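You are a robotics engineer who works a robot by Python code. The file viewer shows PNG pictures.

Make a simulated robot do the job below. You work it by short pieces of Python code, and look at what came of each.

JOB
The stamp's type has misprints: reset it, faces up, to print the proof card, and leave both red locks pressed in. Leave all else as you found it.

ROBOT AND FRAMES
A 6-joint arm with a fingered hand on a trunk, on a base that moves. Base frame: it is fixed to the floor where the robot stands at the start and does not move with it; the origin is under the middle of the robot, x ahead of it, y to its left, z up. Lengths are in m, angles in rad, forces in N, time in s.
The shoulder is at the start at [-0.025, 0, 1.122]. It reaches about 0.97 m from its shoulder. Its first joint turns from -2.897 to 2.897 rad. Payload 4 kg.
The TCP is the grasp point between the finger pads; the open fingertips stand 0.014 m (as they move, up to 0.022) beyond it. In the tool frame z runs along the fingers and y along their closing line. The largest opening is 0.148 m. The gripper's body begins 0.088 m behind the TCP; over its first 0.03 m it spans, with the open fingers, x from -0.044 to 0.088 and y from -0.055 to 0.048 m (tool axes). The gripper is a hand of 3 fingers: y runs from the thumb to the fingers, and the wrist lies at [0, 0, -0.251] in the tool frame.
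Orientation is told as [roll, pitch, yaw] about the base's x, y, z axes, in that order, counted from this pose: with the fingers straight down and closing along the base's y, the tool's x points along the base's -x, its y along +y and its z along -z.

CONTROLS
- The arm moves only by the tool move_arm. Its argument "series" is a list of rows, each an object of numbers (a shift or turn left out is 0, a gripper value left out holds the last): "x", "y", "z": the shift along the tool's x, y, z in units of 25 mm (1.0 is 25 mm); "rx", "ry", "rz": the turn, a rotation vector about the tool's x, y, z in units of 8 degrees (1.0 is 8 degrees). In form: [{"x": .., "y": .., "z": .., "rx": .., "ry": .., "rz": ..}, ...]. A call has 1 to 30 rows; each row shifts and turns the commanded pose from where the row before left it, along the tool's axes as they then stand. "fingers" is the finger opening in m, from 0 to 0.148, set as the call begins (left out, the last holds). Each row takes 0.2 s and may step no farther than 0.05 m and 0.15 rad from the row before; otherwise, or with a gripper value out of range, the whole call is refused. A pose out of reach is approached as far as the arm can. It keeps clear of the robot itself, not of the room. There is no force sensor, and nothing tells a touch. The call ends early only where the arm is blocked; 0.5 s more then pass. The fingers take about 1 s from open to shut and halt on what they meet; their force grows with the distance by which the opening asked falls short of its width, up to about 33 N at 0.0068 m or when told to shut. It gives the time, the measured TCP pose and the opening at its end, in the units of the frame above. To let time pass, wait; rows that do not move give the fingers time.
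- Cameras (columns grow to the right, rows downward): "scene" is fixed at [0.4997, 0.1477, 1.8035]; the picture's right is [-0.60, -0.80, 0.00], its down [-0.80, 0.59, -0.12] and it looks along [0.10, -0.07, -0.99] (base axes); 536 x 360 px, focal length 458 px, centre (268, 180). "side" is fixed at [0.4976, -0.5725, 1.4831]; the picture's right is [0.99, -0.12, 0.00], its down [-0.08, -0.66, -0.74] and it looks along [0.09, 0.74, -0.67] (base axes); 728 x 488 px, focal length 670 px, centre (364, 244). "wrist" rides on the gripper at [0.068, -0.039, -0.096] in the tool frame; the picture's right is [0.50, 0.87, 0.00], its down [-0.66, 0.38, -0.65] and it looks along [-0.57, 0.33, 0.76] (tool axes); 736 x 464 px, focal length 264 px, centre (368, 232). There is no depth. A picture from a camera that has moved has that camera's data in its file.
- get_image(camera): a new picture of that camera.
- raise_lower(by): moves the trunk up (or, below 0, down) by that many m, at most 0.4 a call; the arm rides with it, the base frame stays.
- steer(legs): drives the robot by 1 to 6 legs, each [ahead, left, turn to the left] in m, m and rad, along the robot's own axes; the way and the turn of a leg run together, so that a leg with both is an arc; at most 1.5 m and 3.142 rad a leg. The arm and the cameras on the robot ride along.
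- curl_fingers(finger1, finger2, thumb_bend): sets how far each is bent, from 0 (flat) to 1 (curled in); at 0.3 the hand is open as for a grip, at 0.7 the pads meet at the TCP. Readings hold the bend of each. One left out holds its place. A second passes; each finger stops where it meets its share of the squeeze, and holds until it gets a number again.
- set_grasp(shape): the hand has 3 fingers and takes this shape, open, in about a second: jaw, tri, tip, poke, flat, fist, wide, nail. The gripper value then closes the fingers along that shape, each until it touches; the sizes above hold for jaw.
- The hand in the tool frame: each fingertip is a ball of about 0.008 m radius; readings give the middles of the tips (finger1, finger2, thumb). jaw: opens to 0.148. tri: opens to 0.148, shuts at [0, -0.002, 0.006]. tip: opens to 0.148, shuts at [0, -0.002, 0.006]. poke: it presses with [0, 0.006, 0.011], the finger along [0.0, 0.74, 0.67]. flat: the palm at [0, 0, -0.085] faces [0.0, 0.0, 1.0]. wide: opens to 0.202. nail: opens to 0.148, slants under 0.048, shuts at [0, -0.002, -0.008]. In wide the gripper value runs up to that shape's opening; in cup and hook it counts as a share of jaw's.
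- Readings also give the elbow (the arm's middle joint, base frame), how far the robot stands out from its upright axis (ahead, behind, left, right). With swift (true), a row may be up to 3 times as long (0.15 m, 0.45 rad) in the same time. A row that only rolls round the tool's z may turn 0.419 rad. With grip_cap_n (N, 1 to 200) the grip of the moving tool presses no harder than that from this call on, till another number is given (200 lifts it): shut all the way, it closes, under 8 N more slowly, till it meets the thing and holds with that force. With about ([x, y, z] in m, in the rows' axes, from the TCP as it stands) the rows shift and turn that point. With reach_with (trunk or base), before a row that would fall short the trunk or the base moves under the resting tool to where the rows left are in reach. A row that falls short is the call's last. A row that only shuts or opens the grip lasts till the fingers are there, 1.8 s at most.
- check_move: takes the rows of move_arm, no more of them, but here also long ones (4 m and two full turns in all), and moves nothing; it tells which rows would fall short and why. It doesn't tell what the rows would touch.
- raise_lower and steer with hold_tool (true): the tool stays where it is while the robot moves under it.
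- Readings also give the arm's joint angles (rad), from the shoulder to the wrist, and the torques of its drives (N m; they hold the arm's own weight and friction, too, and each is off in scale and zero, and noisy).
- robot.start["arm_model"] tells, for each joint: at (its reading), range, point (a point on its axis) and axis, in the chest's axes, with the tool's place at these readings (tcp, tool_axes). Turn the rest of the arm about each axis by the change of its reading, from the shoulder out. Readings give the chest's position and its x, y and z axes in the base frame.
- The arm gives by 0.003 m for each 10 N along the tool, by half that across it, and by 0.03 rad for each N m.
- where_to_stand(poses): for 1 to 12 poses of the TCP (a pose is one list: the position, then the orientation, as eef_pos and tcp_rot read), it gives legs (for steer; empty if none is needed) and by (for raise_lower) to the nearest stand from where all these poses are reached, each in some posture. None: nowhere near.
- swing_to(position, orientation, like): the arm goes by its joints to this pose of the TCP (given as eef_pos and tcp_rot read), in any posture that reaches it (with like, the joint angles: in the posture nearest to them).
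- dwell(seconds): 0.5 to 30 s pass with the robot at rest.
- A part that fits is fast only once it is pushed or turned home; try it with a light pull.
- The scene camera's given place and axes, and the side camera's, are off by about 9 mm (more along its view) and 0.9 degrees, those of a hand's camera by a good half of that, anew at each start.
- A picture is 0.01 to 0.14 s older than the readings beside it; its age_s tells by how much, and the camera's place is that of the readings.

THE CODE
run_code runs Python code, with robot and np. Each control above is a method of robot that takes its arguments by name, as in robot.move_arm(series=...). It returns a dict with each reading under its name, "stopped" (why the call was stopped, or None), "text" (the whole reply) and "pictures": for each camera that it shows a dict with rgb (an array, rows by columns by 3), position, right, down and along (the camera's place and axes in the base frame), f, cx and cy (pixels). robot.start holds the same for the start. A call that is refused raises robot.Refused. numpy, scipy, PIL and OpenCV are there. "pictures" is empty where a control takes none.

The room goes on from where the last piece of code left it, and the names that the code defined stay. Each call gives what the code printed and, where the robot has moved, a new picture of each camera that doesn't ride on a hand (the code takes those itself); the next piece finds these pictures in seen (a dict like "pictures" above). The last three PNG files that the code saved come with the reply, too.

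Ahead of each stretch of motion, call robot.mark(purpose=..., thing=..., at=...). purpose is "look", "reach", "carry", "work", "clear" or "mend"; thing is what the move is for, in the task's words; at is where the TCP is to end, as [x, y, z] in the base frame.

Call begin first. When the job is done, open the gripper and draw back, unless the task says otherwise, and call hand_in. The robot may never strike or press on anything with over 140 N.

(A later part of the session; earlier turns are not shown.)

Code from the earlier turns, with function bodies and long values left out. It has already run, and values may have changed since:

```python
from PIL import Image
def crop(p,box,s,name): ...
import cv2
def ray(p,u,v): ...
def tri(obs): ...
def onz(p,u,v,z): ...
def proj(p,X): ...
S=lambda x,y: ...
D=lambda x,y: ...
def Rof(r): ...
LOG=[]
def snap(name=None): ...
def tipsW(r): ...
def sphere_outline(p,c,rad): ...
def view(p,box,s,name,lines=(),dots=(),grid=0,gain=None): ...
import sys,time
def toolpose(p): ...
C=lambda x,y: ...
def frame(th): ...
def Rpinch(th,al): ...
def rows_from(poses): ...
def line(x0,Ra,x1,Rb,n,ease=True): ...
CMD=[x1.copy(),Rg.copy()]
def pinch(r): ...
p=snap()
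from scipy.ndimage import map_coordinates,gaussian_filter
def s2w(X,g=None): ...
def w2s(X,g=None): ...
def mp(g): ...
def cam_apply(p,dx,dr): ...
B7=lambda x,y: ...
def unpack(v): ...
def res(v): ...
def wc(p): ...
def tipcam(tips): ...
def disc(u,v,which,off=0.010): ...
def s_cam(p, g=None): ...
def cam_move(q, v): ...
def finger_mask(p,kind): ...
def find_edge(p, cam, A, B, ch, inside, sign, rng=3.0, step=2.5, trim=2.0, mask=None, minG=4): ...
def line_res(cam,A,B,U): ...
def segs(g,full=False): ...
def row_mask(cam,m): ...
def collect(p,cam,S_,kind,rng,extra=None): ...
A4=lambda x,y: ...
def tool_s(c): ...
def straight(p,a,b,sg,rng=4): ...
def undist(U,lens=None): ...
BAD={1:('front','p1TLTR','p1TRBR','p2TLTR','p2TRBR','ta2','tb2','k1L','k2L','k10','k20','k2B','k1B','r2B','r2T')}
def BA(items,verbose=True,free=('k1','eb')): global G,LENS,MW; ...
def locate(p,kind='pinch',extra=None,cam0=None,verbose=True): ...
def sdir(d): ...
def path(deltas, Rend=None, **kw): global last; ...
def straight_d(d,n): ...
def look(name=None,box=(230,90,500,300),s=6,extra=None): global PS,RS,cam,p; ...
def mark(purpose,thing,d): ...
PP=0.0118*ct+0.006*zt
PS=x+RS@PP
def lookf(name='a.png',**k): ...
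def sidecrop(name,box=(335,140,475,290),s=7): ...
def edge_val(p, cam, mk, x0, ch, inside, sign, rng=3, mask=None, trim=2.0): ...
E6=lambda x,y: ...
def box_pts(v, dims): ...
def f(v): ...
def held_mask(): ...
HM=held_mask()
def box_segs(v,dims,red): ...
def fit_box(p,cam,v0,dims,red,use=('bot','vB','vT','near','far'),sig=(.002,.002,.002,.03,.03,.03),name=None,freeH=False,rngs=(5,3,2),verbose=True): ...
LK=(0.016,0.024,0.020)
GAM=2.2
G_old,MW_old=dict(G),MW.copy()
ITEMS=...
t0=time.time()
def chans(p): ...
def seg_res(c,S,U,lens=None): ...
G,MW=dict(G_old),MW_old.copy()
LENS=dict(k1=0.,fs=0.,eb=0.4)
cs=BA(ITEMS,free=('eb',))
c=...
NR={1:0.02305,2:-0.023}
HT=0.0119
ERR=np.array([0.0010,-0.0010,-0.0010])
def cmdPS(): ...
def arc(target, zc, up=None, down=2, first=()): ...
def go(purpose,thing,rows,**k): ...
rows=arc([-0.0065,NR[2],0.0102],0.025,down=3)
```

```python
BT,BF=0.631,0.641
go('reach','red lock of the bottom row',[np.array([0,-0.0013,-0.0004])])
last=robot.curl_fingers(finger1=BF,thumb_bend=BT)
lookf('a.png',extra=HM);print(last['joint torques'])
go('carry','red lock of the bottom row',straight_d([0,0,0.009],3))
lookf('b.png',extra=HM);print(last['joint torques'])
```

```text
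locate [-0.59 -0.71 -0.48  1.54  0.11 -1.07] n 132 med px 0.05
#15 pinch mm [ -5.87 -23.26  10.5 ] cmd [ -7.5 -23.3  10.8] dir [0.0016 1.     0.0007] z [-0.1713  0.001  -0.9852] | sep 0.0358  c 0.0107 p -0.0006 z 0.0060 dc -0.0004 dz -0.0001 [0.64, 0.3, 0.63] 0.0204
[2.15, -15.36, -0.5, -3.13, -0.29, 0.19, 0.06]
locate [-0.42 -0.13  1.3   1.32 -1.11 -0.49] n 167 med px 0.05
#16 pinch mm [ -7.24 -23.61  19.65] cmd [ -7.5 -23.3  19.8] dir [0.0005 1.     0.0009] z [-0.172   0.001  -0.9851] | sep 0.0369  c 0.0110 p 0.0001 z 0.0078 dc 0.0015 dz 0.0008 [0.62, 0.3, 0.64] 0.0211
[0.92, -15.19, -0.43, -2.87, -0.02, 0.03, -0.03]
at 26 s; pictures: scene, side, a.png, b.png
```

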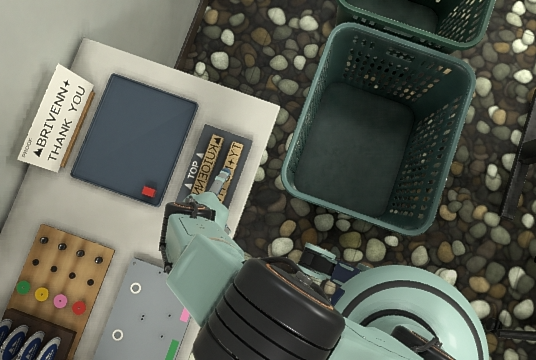

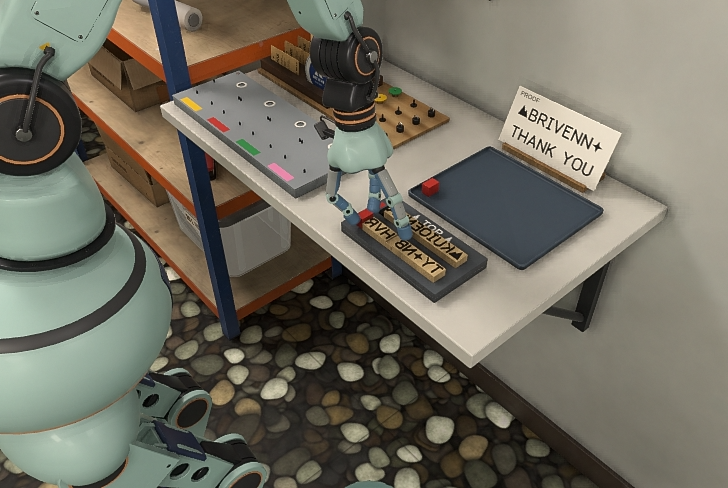

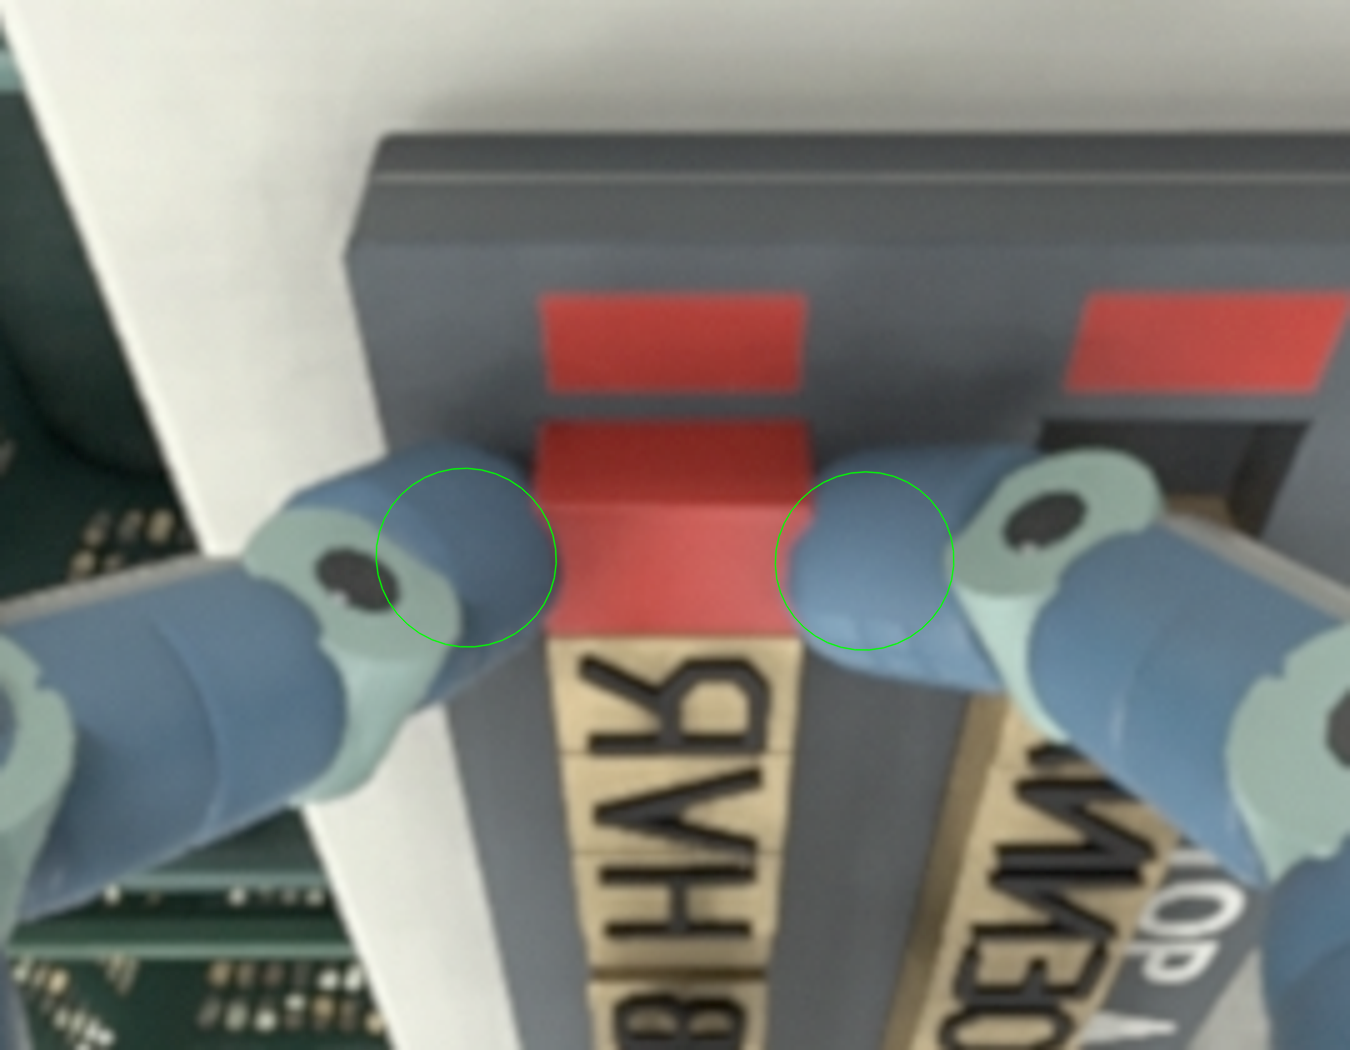

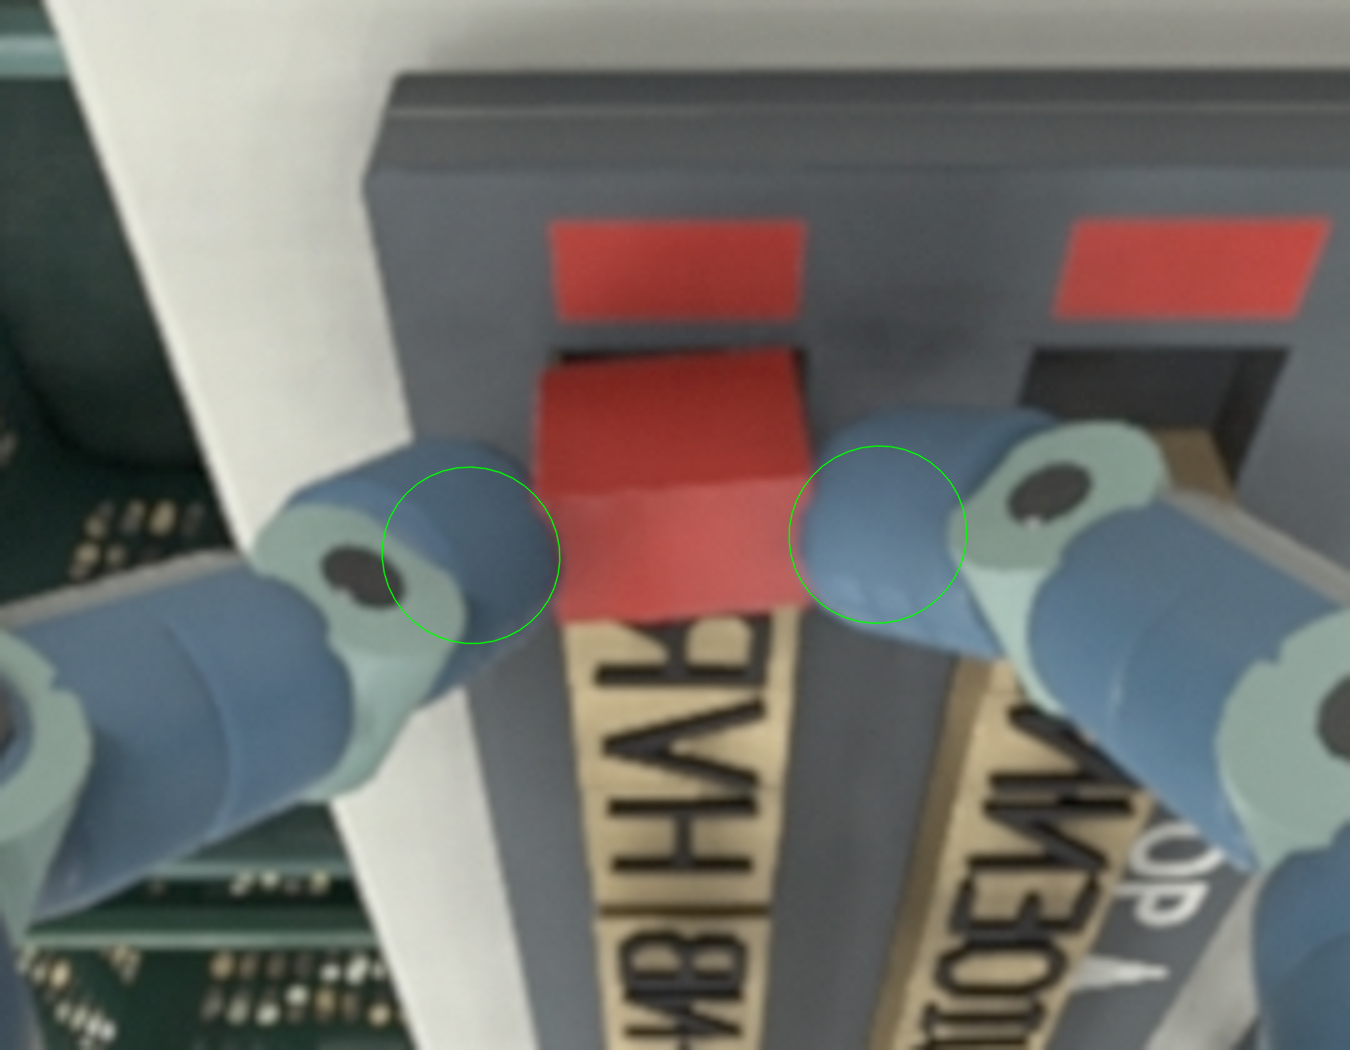

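```python
LK=(0.016,0.024,0.0186)
vb,ft=fit_box(p,cam,np.r_[PS+[0,0,.001],-0.07,0,0],LK,True,sig=(.002,.002,.002,.06,.05,.05),name='a.png')
off=vb[:3]-PS;print(off)
ERR=np.array([0.0008,-0.0015,-0.0009])
rows=arc(np.array([-0.042,0.1225,0.0068])-off,0.036,down=3);print(np.round((np.array(rows)+cmdPS())*1000,1))
go('carry','red lock of the bottom row',rows)
look(extra=HM);print('act-cmd',(PS-cmdPS())*1000)
vb,ft=fit_box(p,cam,np.r_[PS+off,-0.03,0,0],LK,True,sig=(.002,.002,.002,.06,.05,.05),name='b.png')
```

```text
box top [ -9.1  -23.02  18.52] rot deg [-2.32 -0.48 -3.51] H 18.60 foot [ -8.96 -23.78  -0.06] bot:-0.01/0.11(30) vB:-0.03/0.12(9) vT:-0.02/0.04(9) near:-0.01/0.28(31) far:0.06/0.34(30)
[-0.0019  0.0006 -0.0011]
[[ -7.5 -23.3  27.5]
 [ -7.5 -23.3  36.9]
 [ -9.2 -16.   40.4]
 [-13.8   4.3  43.2]
 [-20.5  33.7  44.7]
 [-27.9  66.4  44.7]
 [-34.6  95.8  43.2]
 [-39.3 116.1  40.5]
 [-40.9 123.4  40.5]
 [-40.9 123.4  27.7]
 [-40.9 123.4  14.2]
 [-40.9 123.4   8.8]]
locate [-2.81 -0.83  0.19 -0.24  2.2  -1.43] n 118 med px 0.06
#17 pinch mm [-40.82 122.09   7.42] cmd [-40.95 123.41   8.83] dir [ 0.0004  1.     -0.0002] z [-0.1742 -0.0001 -0.9847] | sep 0.0370  c 0.0113 p 0.0005 z 0.0054 dc 0.0030 dz -0.0002 [0.62, 0.3, 0.63] 0.0213
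act-cmd [ 0.1249 -1.3167 -1.4093]
box top [-42.97 123.9    7.65] rot deg [-2.75 -1.5  -5.98] H 18.60 foot [-42.53 122.98 -10.92] bot:-0.07/0.18(30) vB:0.07/0.03(9) vT:0.04/0.07(9) near:-0.00/0.14(34) far:-0.03/0.06(30)
at 28 s; pictures: scene, side, a.png, b.png
```

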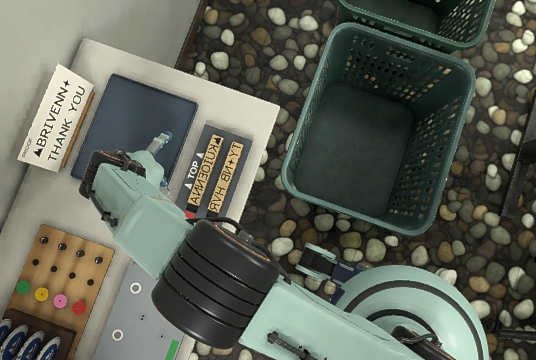

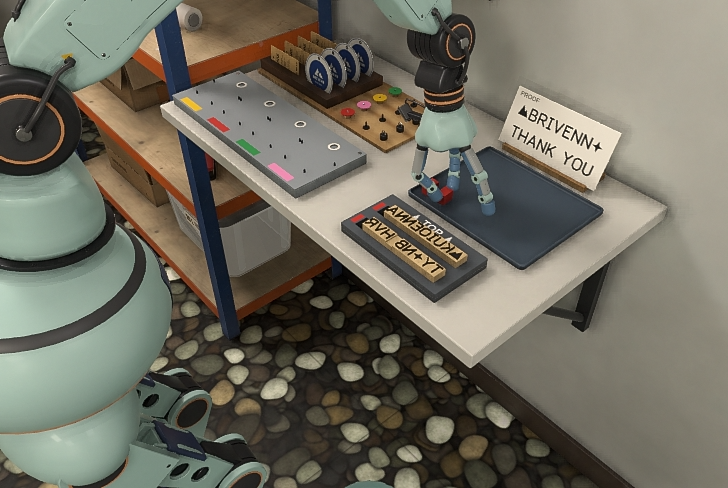

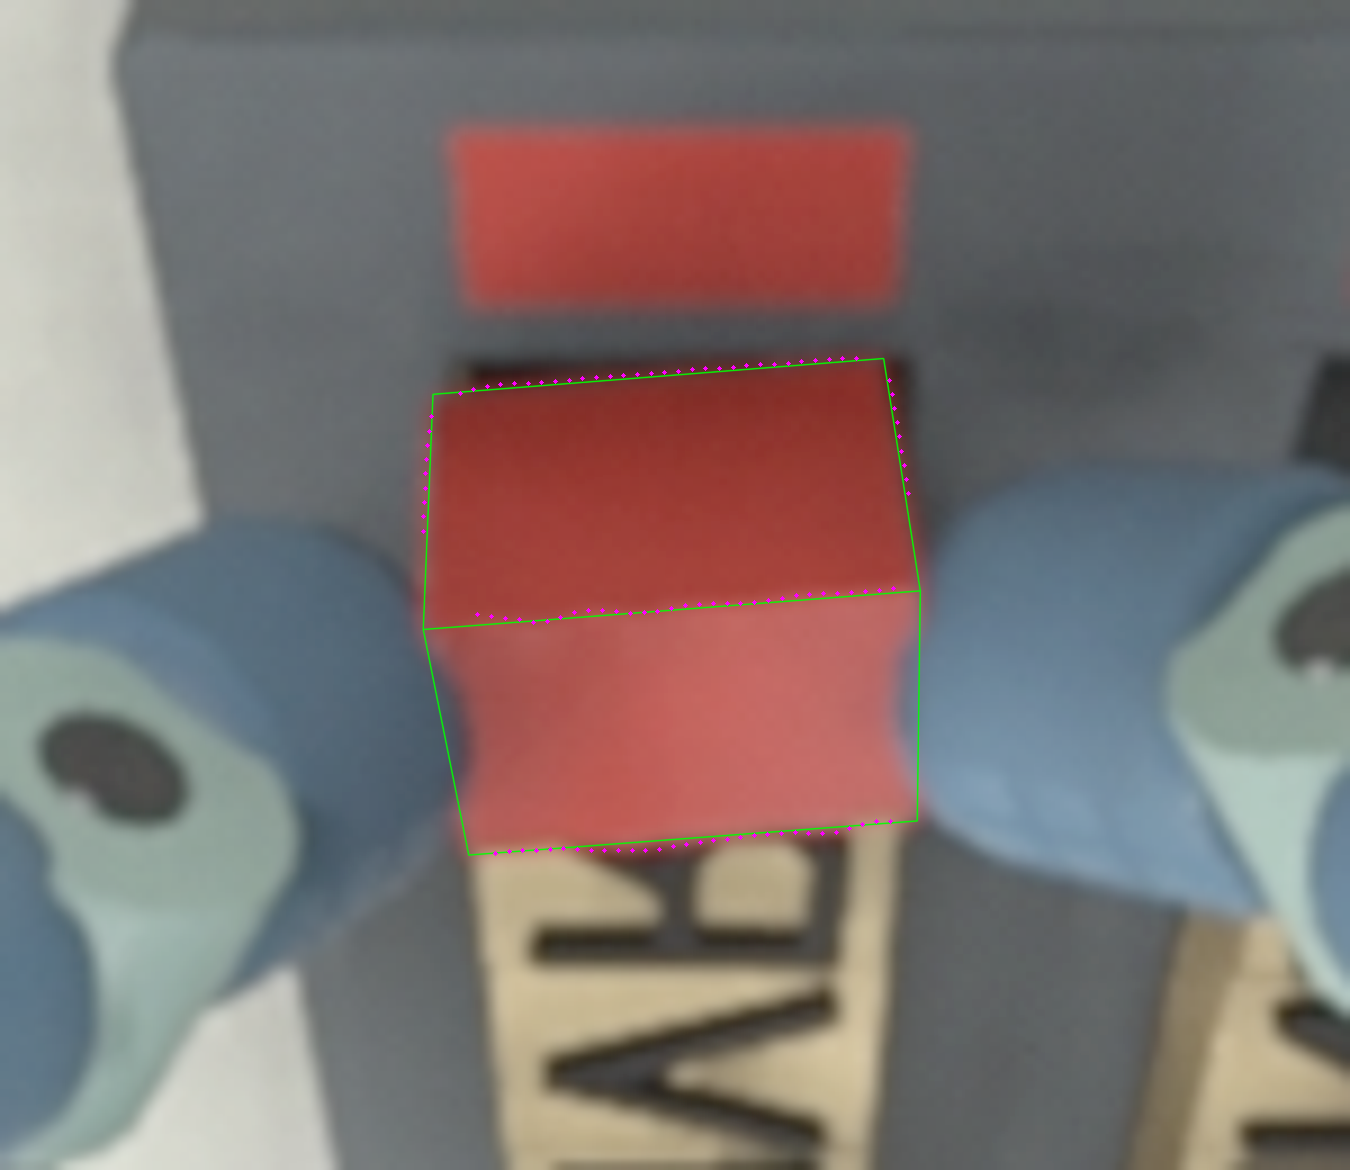

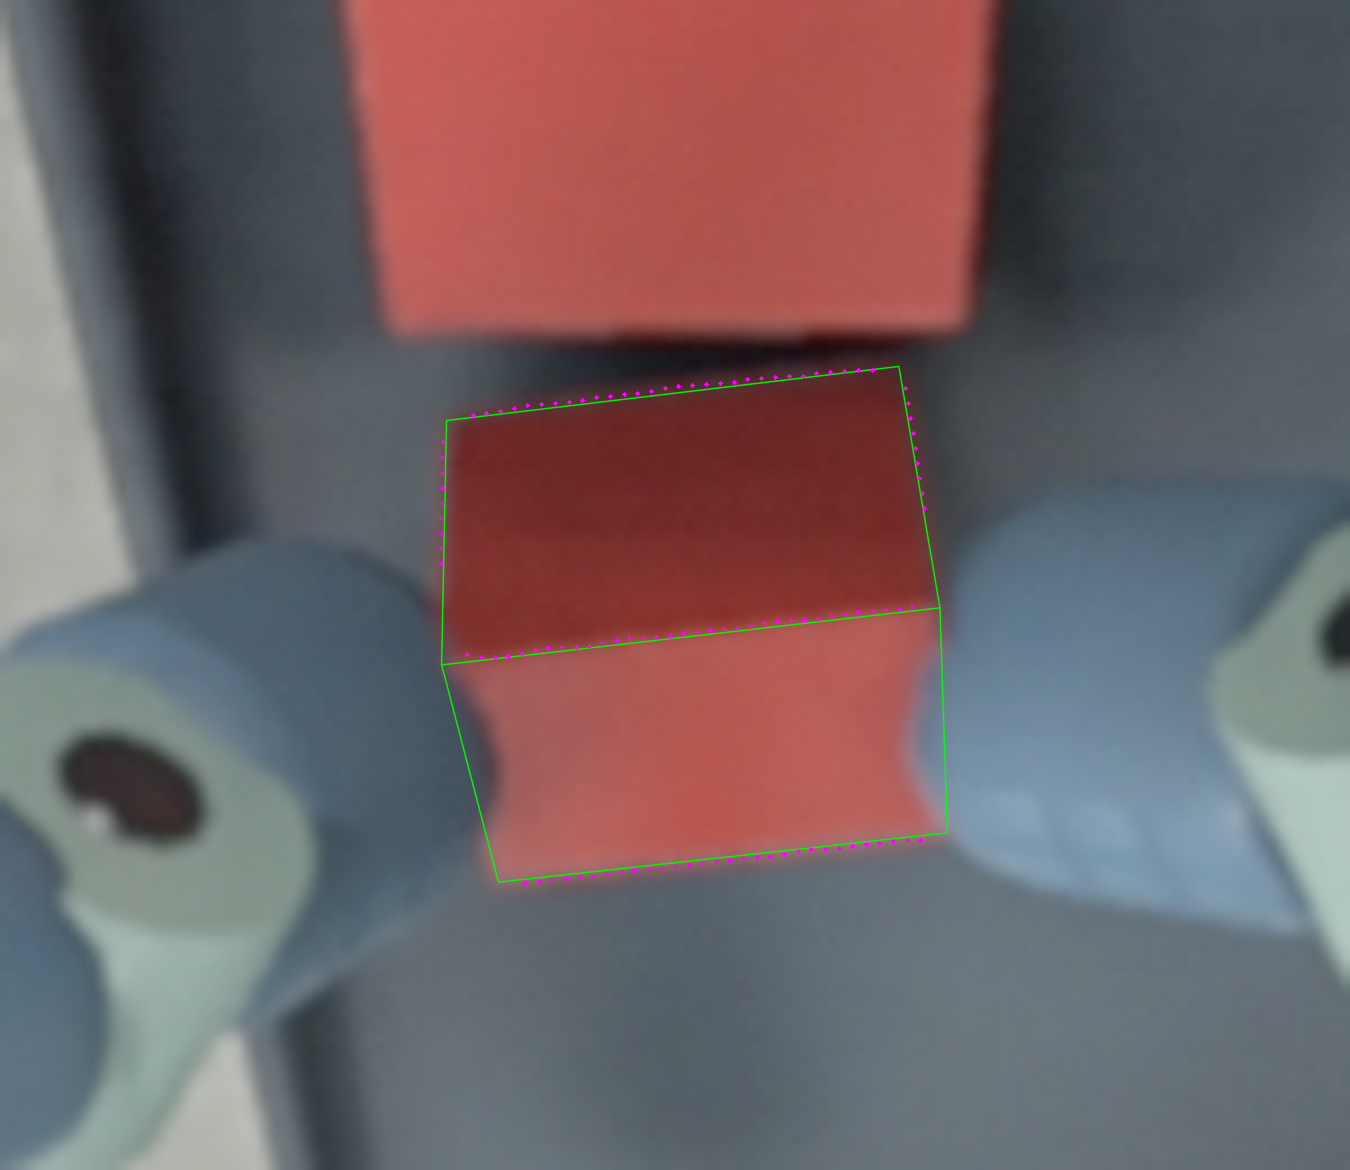

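```python
mark('clear','red lock of the bottom row',np.zeros(3))
BO1=0.612
last=robot.curl_fingers(finger1=BO1,thumb_bend=0.610)
look(extra=HM)
vb,ft=fit_box(p,cam,np.r_[vb[:3],0,0,vb[5]],LK,True,use=('bot','vB','vT','near','far','tB','tT'),sig=(.003,.003,.003,.003,.003,.05),name='b.png')
LOCK2=vb.copy()
def rectify(p,cam,z,l0=0.02,l1=-0.195,n0=0.065,n1=-0.052,s=7000):
    L=np.arange(l0,l1,-1/s);N=np.arange(n0,n1,-1/s);LL,NN=np.meshgrid(L,N)
    X=np.c_[LL.ravel(),NN.ravel(),np.full(LL.size,z)];U=proj(cam,X)-0.5
    U[(X-cam['position'])@cam['along']<0.01]=-10
    im=cv2.remap(p['rgb'],U[:,0].reshape(LL.shape).astype(np.float32),U[:,1].reshape(LL.shape).astype(np.float32),cv2.INTER_CUBIC)
    for l in np.arange(0,-0.19,-0.01):
        x=int((l0-l)*s);cv2.line(im,(x,0),(x,12),(255,255,0),1);cv2.putText(im,'%d'%round(l*1000),(x-12,26),0,0.4,(255,255,0),1)
    return im
ims=[rectify(LOG[i]['pic'],c,HT,n0=0.045,n1=-0.042) for i,c in ((1,cs[0]),(2,cs[1]))]
Image.fromarray(np.vstack(ims)).save('a.png')
```

```text
locate [-2.88 -0.81  0.17 -0.14  2.17 -0.96] n 120 med px 0.05
#18 pinch mm [-40.92 121.95   7.5 ] cmd [-40.95 123.41   8.83] dir [-0.0002  1.      0.    ] z [-0.1742  0.     -0.9847] | sep 0.0416  c 0.0124 p -0.0000 z 0.0060 dc 0.0012 dz -0.0006 [0.61, 0.3, 0.61] 0.0269
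box top [-42.13 121.19   6.99] rot deg [ 0.05  0.27 -0.66] H 18.60 foot [-42.21 121.2  -11.61] bot:0.05/0.09(30) vB:0.18/0.06(9) vT:0.11/0.05(9) near:-0.04/0.07(34) far:0.02/0.04(30) tB:-0.35/0.23(14) tT:-0.21/0.02(14)
at 30 s; pictures: scene, side, b.png, a.png
```

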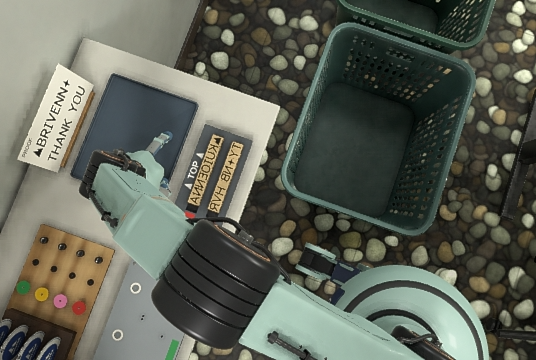

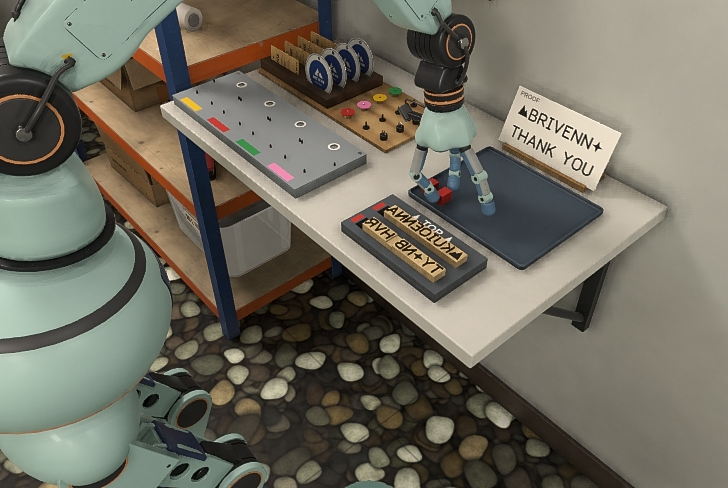

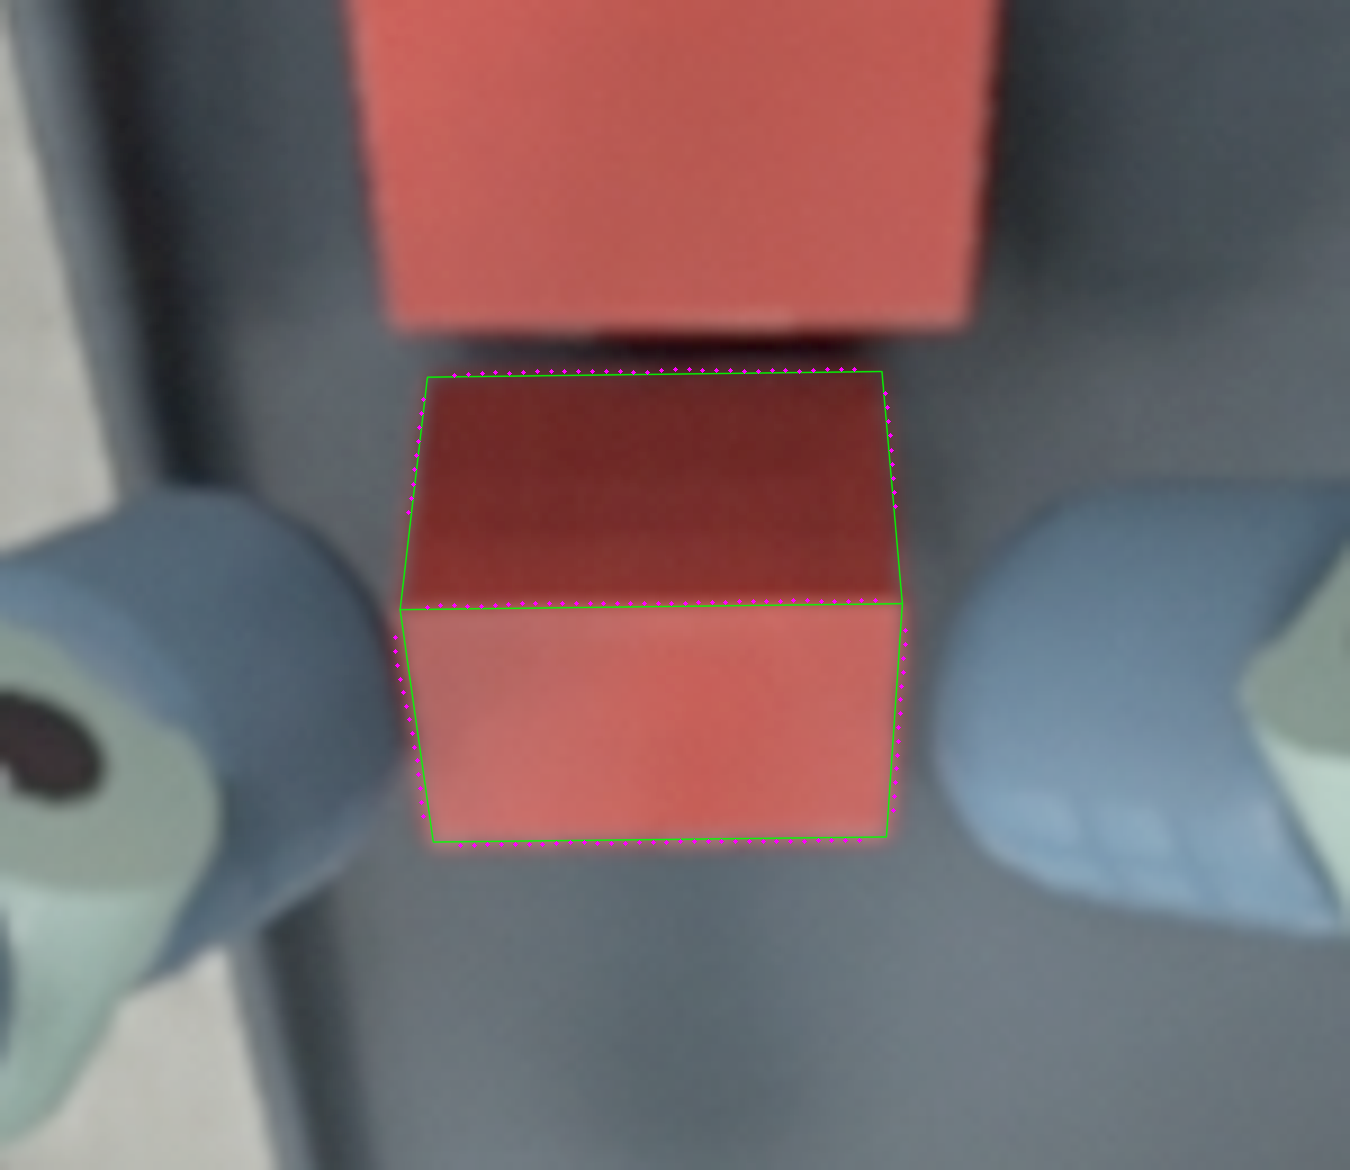

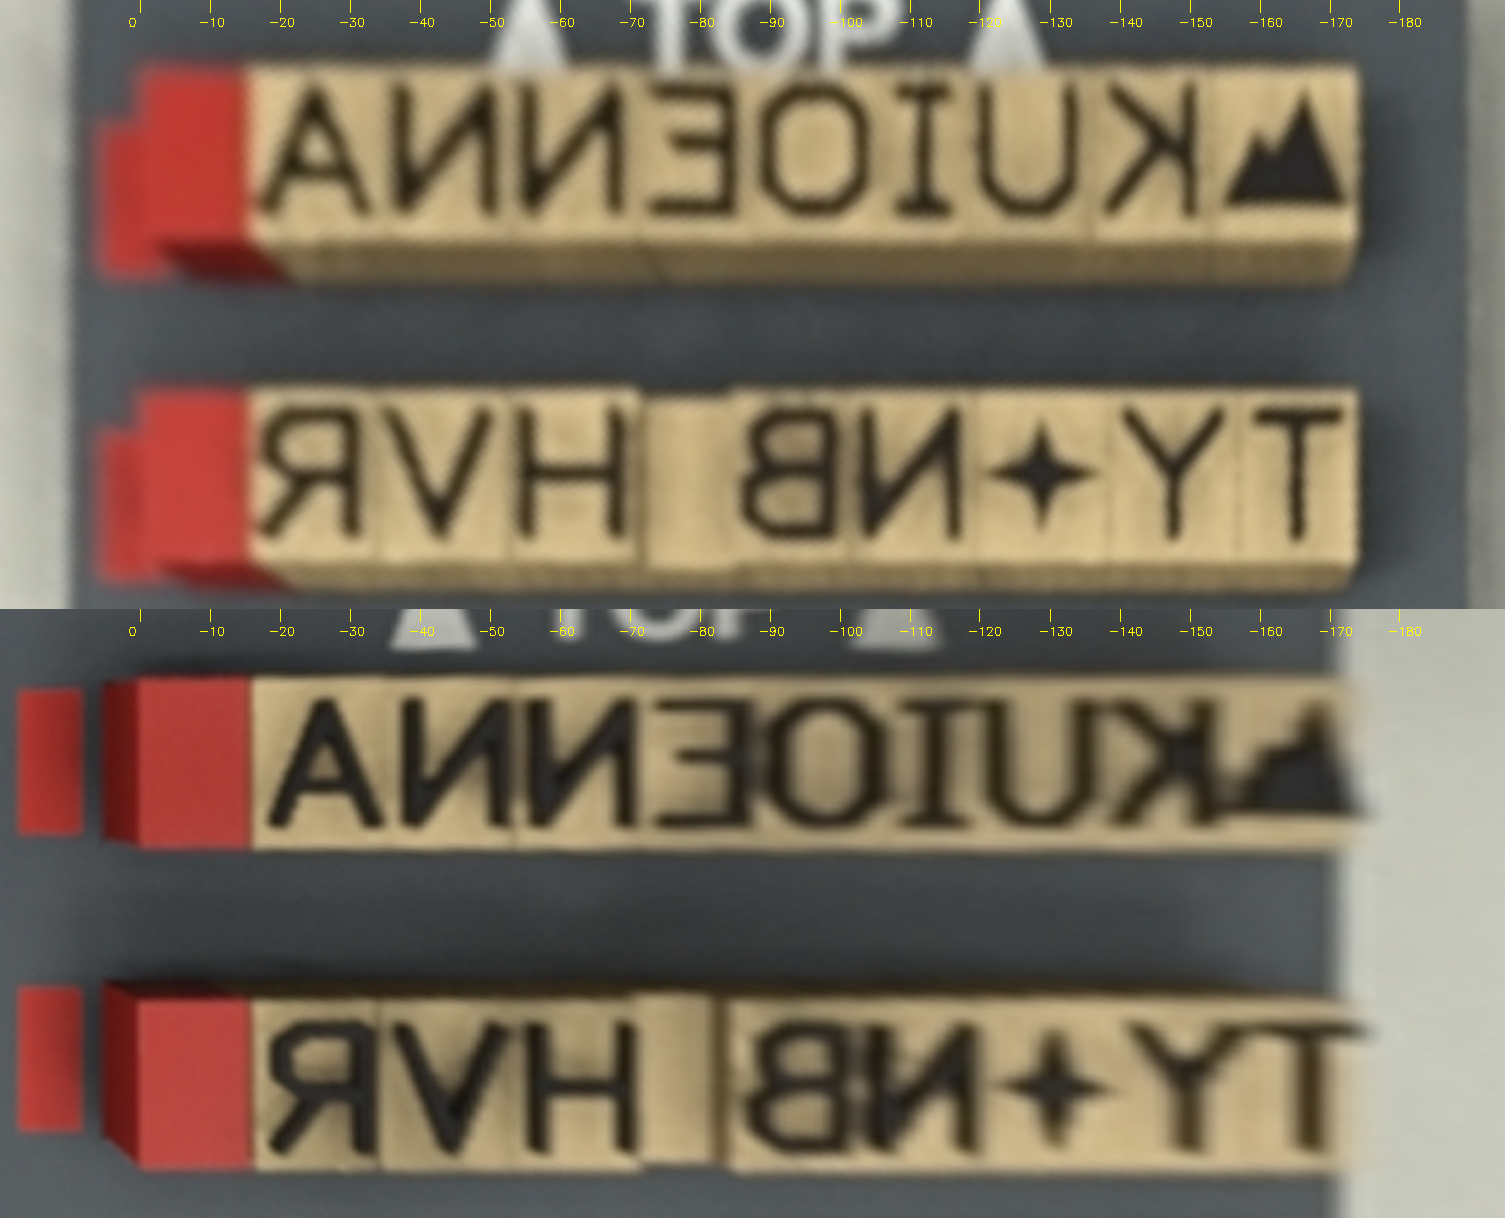

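```python
ERR=np.array([0.0012,0.0001,-0.0009])
rows=arc([-0.0255+0.0015,NR[1]-0.0003,0.0103],0.025,down=3,first=[(0,0,0.002)]);print(np.round((np.array(rows)+cmdPS())*1000,1))
go('reach','type A',rows)
lookf();print('act-cmd',(PS-cmdPS())*1000)
Image.fromarray(rectify(p,cam,HT,n0=0.045,n1=-0.042)).save('b.png')
```

```text
[[-40.9 123.4  10.8]
 [-40.9 123.4  17.6]
 [-40.9 123.4  25.9]
 [-39.4 113.8  30.6]
 [-35.5  88.6  33.5]
 [-30.6  57.5  33.5]
 [-26.7  32.3  30.6]
 [-25.2  22.7  29.5]
 [-25.2  22.7  22.1]
 [-25.2  22.7  14.3]
 [-25.2  22.7  11.2]]
locate [-0.43 -0.17 -0.46 -0.11 -1.22 -0.05] n 262 med px 0.08
#19 pinch mm [-25.63  23.21  10.71] cmd [-25.2   22.65  11.2 ] dir [ 0.0006  1.     -0.0008] z [-0.1723 -0.0007 -0.985 ] | sep 0.0416  c 0.0124 p -0.0000 z 0.0060 dc 0.0012 dz -0.0006 [0.61, 0.3, 0.61] 0.0272
act-cmd [-0.4265  0.5641 -0.4891]
at 32 s; pictures: scene, side, a.png, b.png
```

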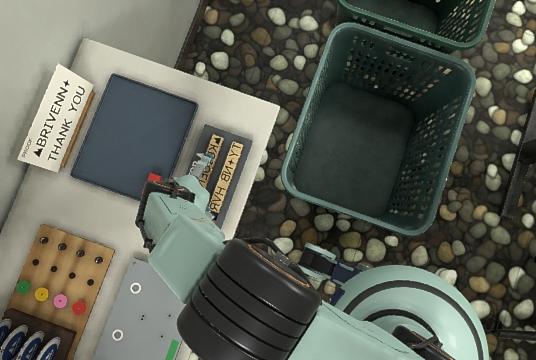

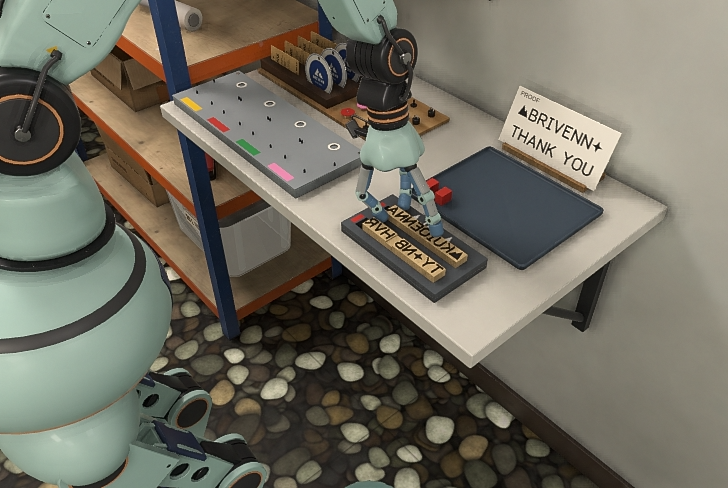

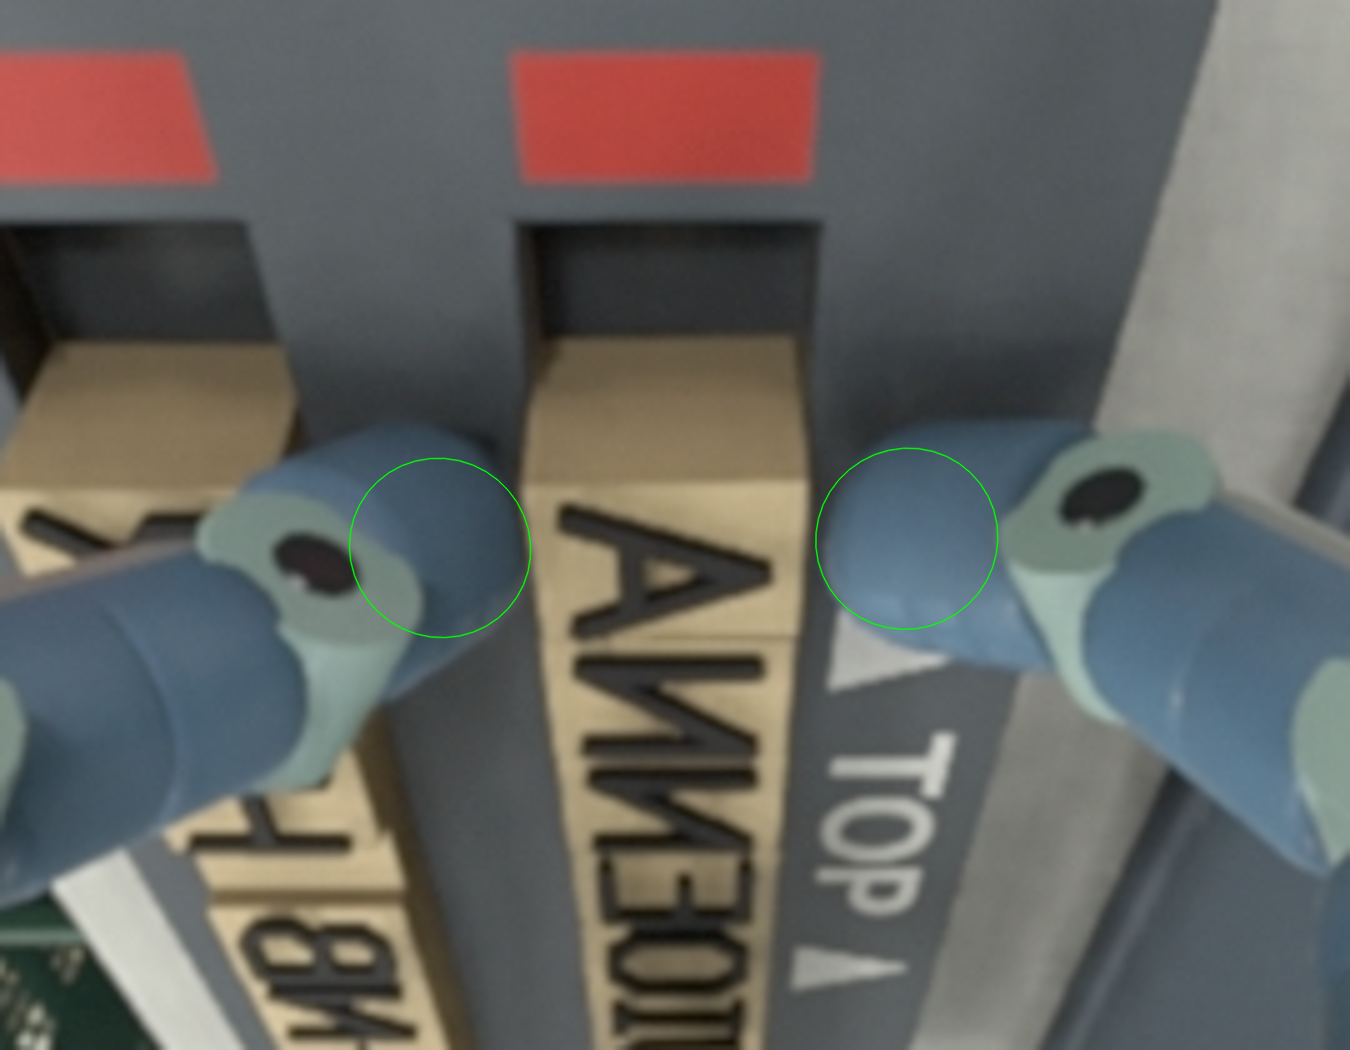

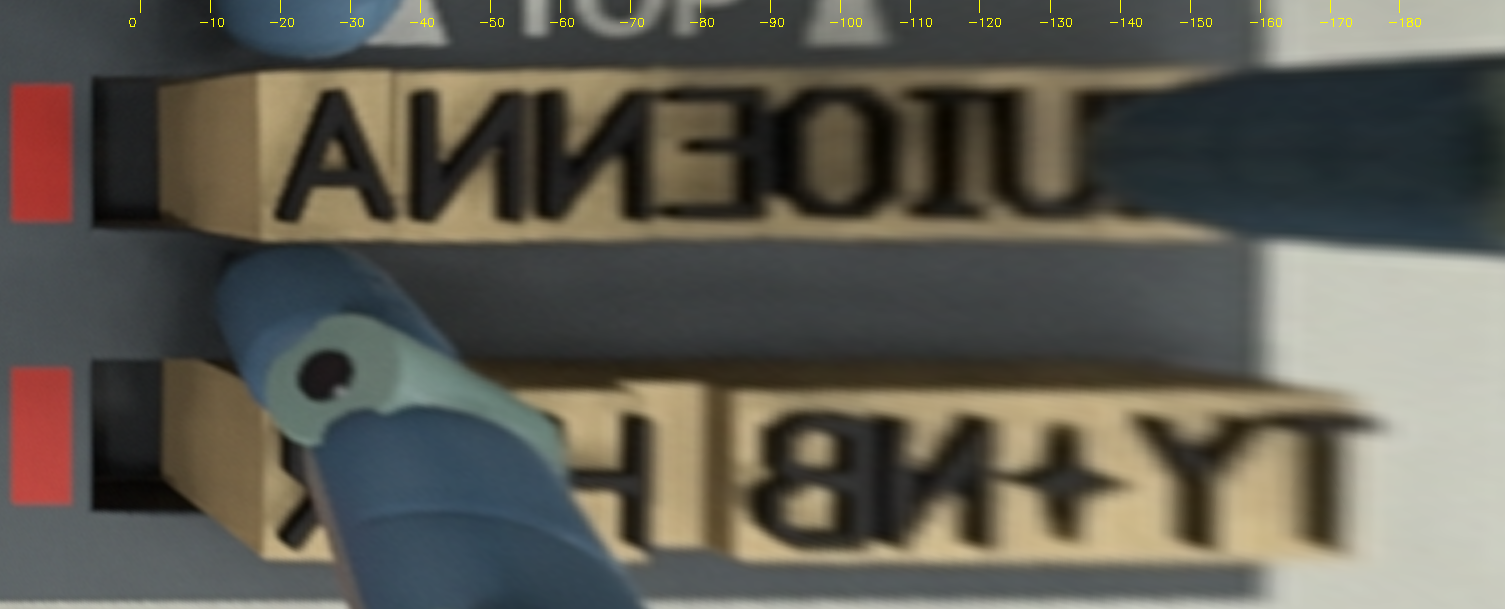

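```python
BT,BF=0.629,0.637
mark('reach','type A',np.zeros(3))
last=robot.curl_fingers(finger1=BF,thumb_bend=BT)
lookf('a.png',extra=HM)
WID=dict(A=.019,N=.0182,E=.0163,O=.0185,I=.012,U=.018,K=.017,M=.021,R=.0178,V=.0185,H=.0182,_=.013,B=.0175,S=.0192,Y=.0185,T=.017)
TH_=0.0188
dA=(WID['A'],0.024,TH_)
vb,ft=fit_box(p,cam,np.r_[-0.0266,NR[1],HT,0,0,0],dA,False,use=('bot','vB','vT','near'),sig=(.002,.002,.001,.03,.03,.03))
go('carry','type A',[np.array([0.0015,0,0.0005]),np.array([0.002,0,0.008]),np.array([0.002,0,0.018]),np.array([0.002,0.002,0.024]),np.array([-0.006,0.03,0.028])])
look(extra=HM)
vb,ft=fit_box(p,cam,np.r_[PS+[-.001,0,.0015],0,0,0],dA,False,sig=(.002,.002,.002,.05,.05,.05),name='b.png',freeH=True)
```

```text
locate [-0.51 -0.05 -0.41 -0.17 -1.67  0.12] n 252 med px 0.10
#20 pinch mm [-25.47  23.25  10.72] cmd [-25.2   22.65  11.2 ] dir [ 0.0006  1.     -0.0003] z [-0.1718 -0.0002 -0.9851] | sep 0.0377  c 0.0114 p -0.0016 z 0.0066 dc -0.0005 dz -0.0003 [0.63, 0.3, 0.61] 0.0225
box top [-26.71  22.83  11.96] rot deg [-0.21 -6.04  0.  ] H 18.80 foot [-24.74  22.77  -6.73] bot:-0.02/0.09(31) vB:-0.01/0.21(11) vT:0.05/0.21(11) near:0.02/0.06(35)
locate [-0.44  0.45 -0.64 -1.84  0.24  0.02] n 216 med px 0.07
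#21 pinch mm [-30.57  53.76  37.43] cmd [-31.2   52.65  39.2 ] dir [ 0.0002  1.     -0.0036] z [-0.1723 -0.0036 -0.985 ] | sep 0.0366  c 0.0109 p -0.0003 z 0.0057 dc 0.0001 dz -0.0001 [0.63, 0.3, 0.63] 0.0227
box top [-32.18  53.77  37.73] rot deg [-0.78  0.54 -1.18] H 21.07 foot [-32.38  53.48  16.66] bot:0.01/0.07(30) vB:-0.01/0.12(10) vT:-0.01/0.05(10) near:0.07/0.32(20) far:0.00/0.37(26)
at 35 s; pictures: scene, side, a.png, b.png
```

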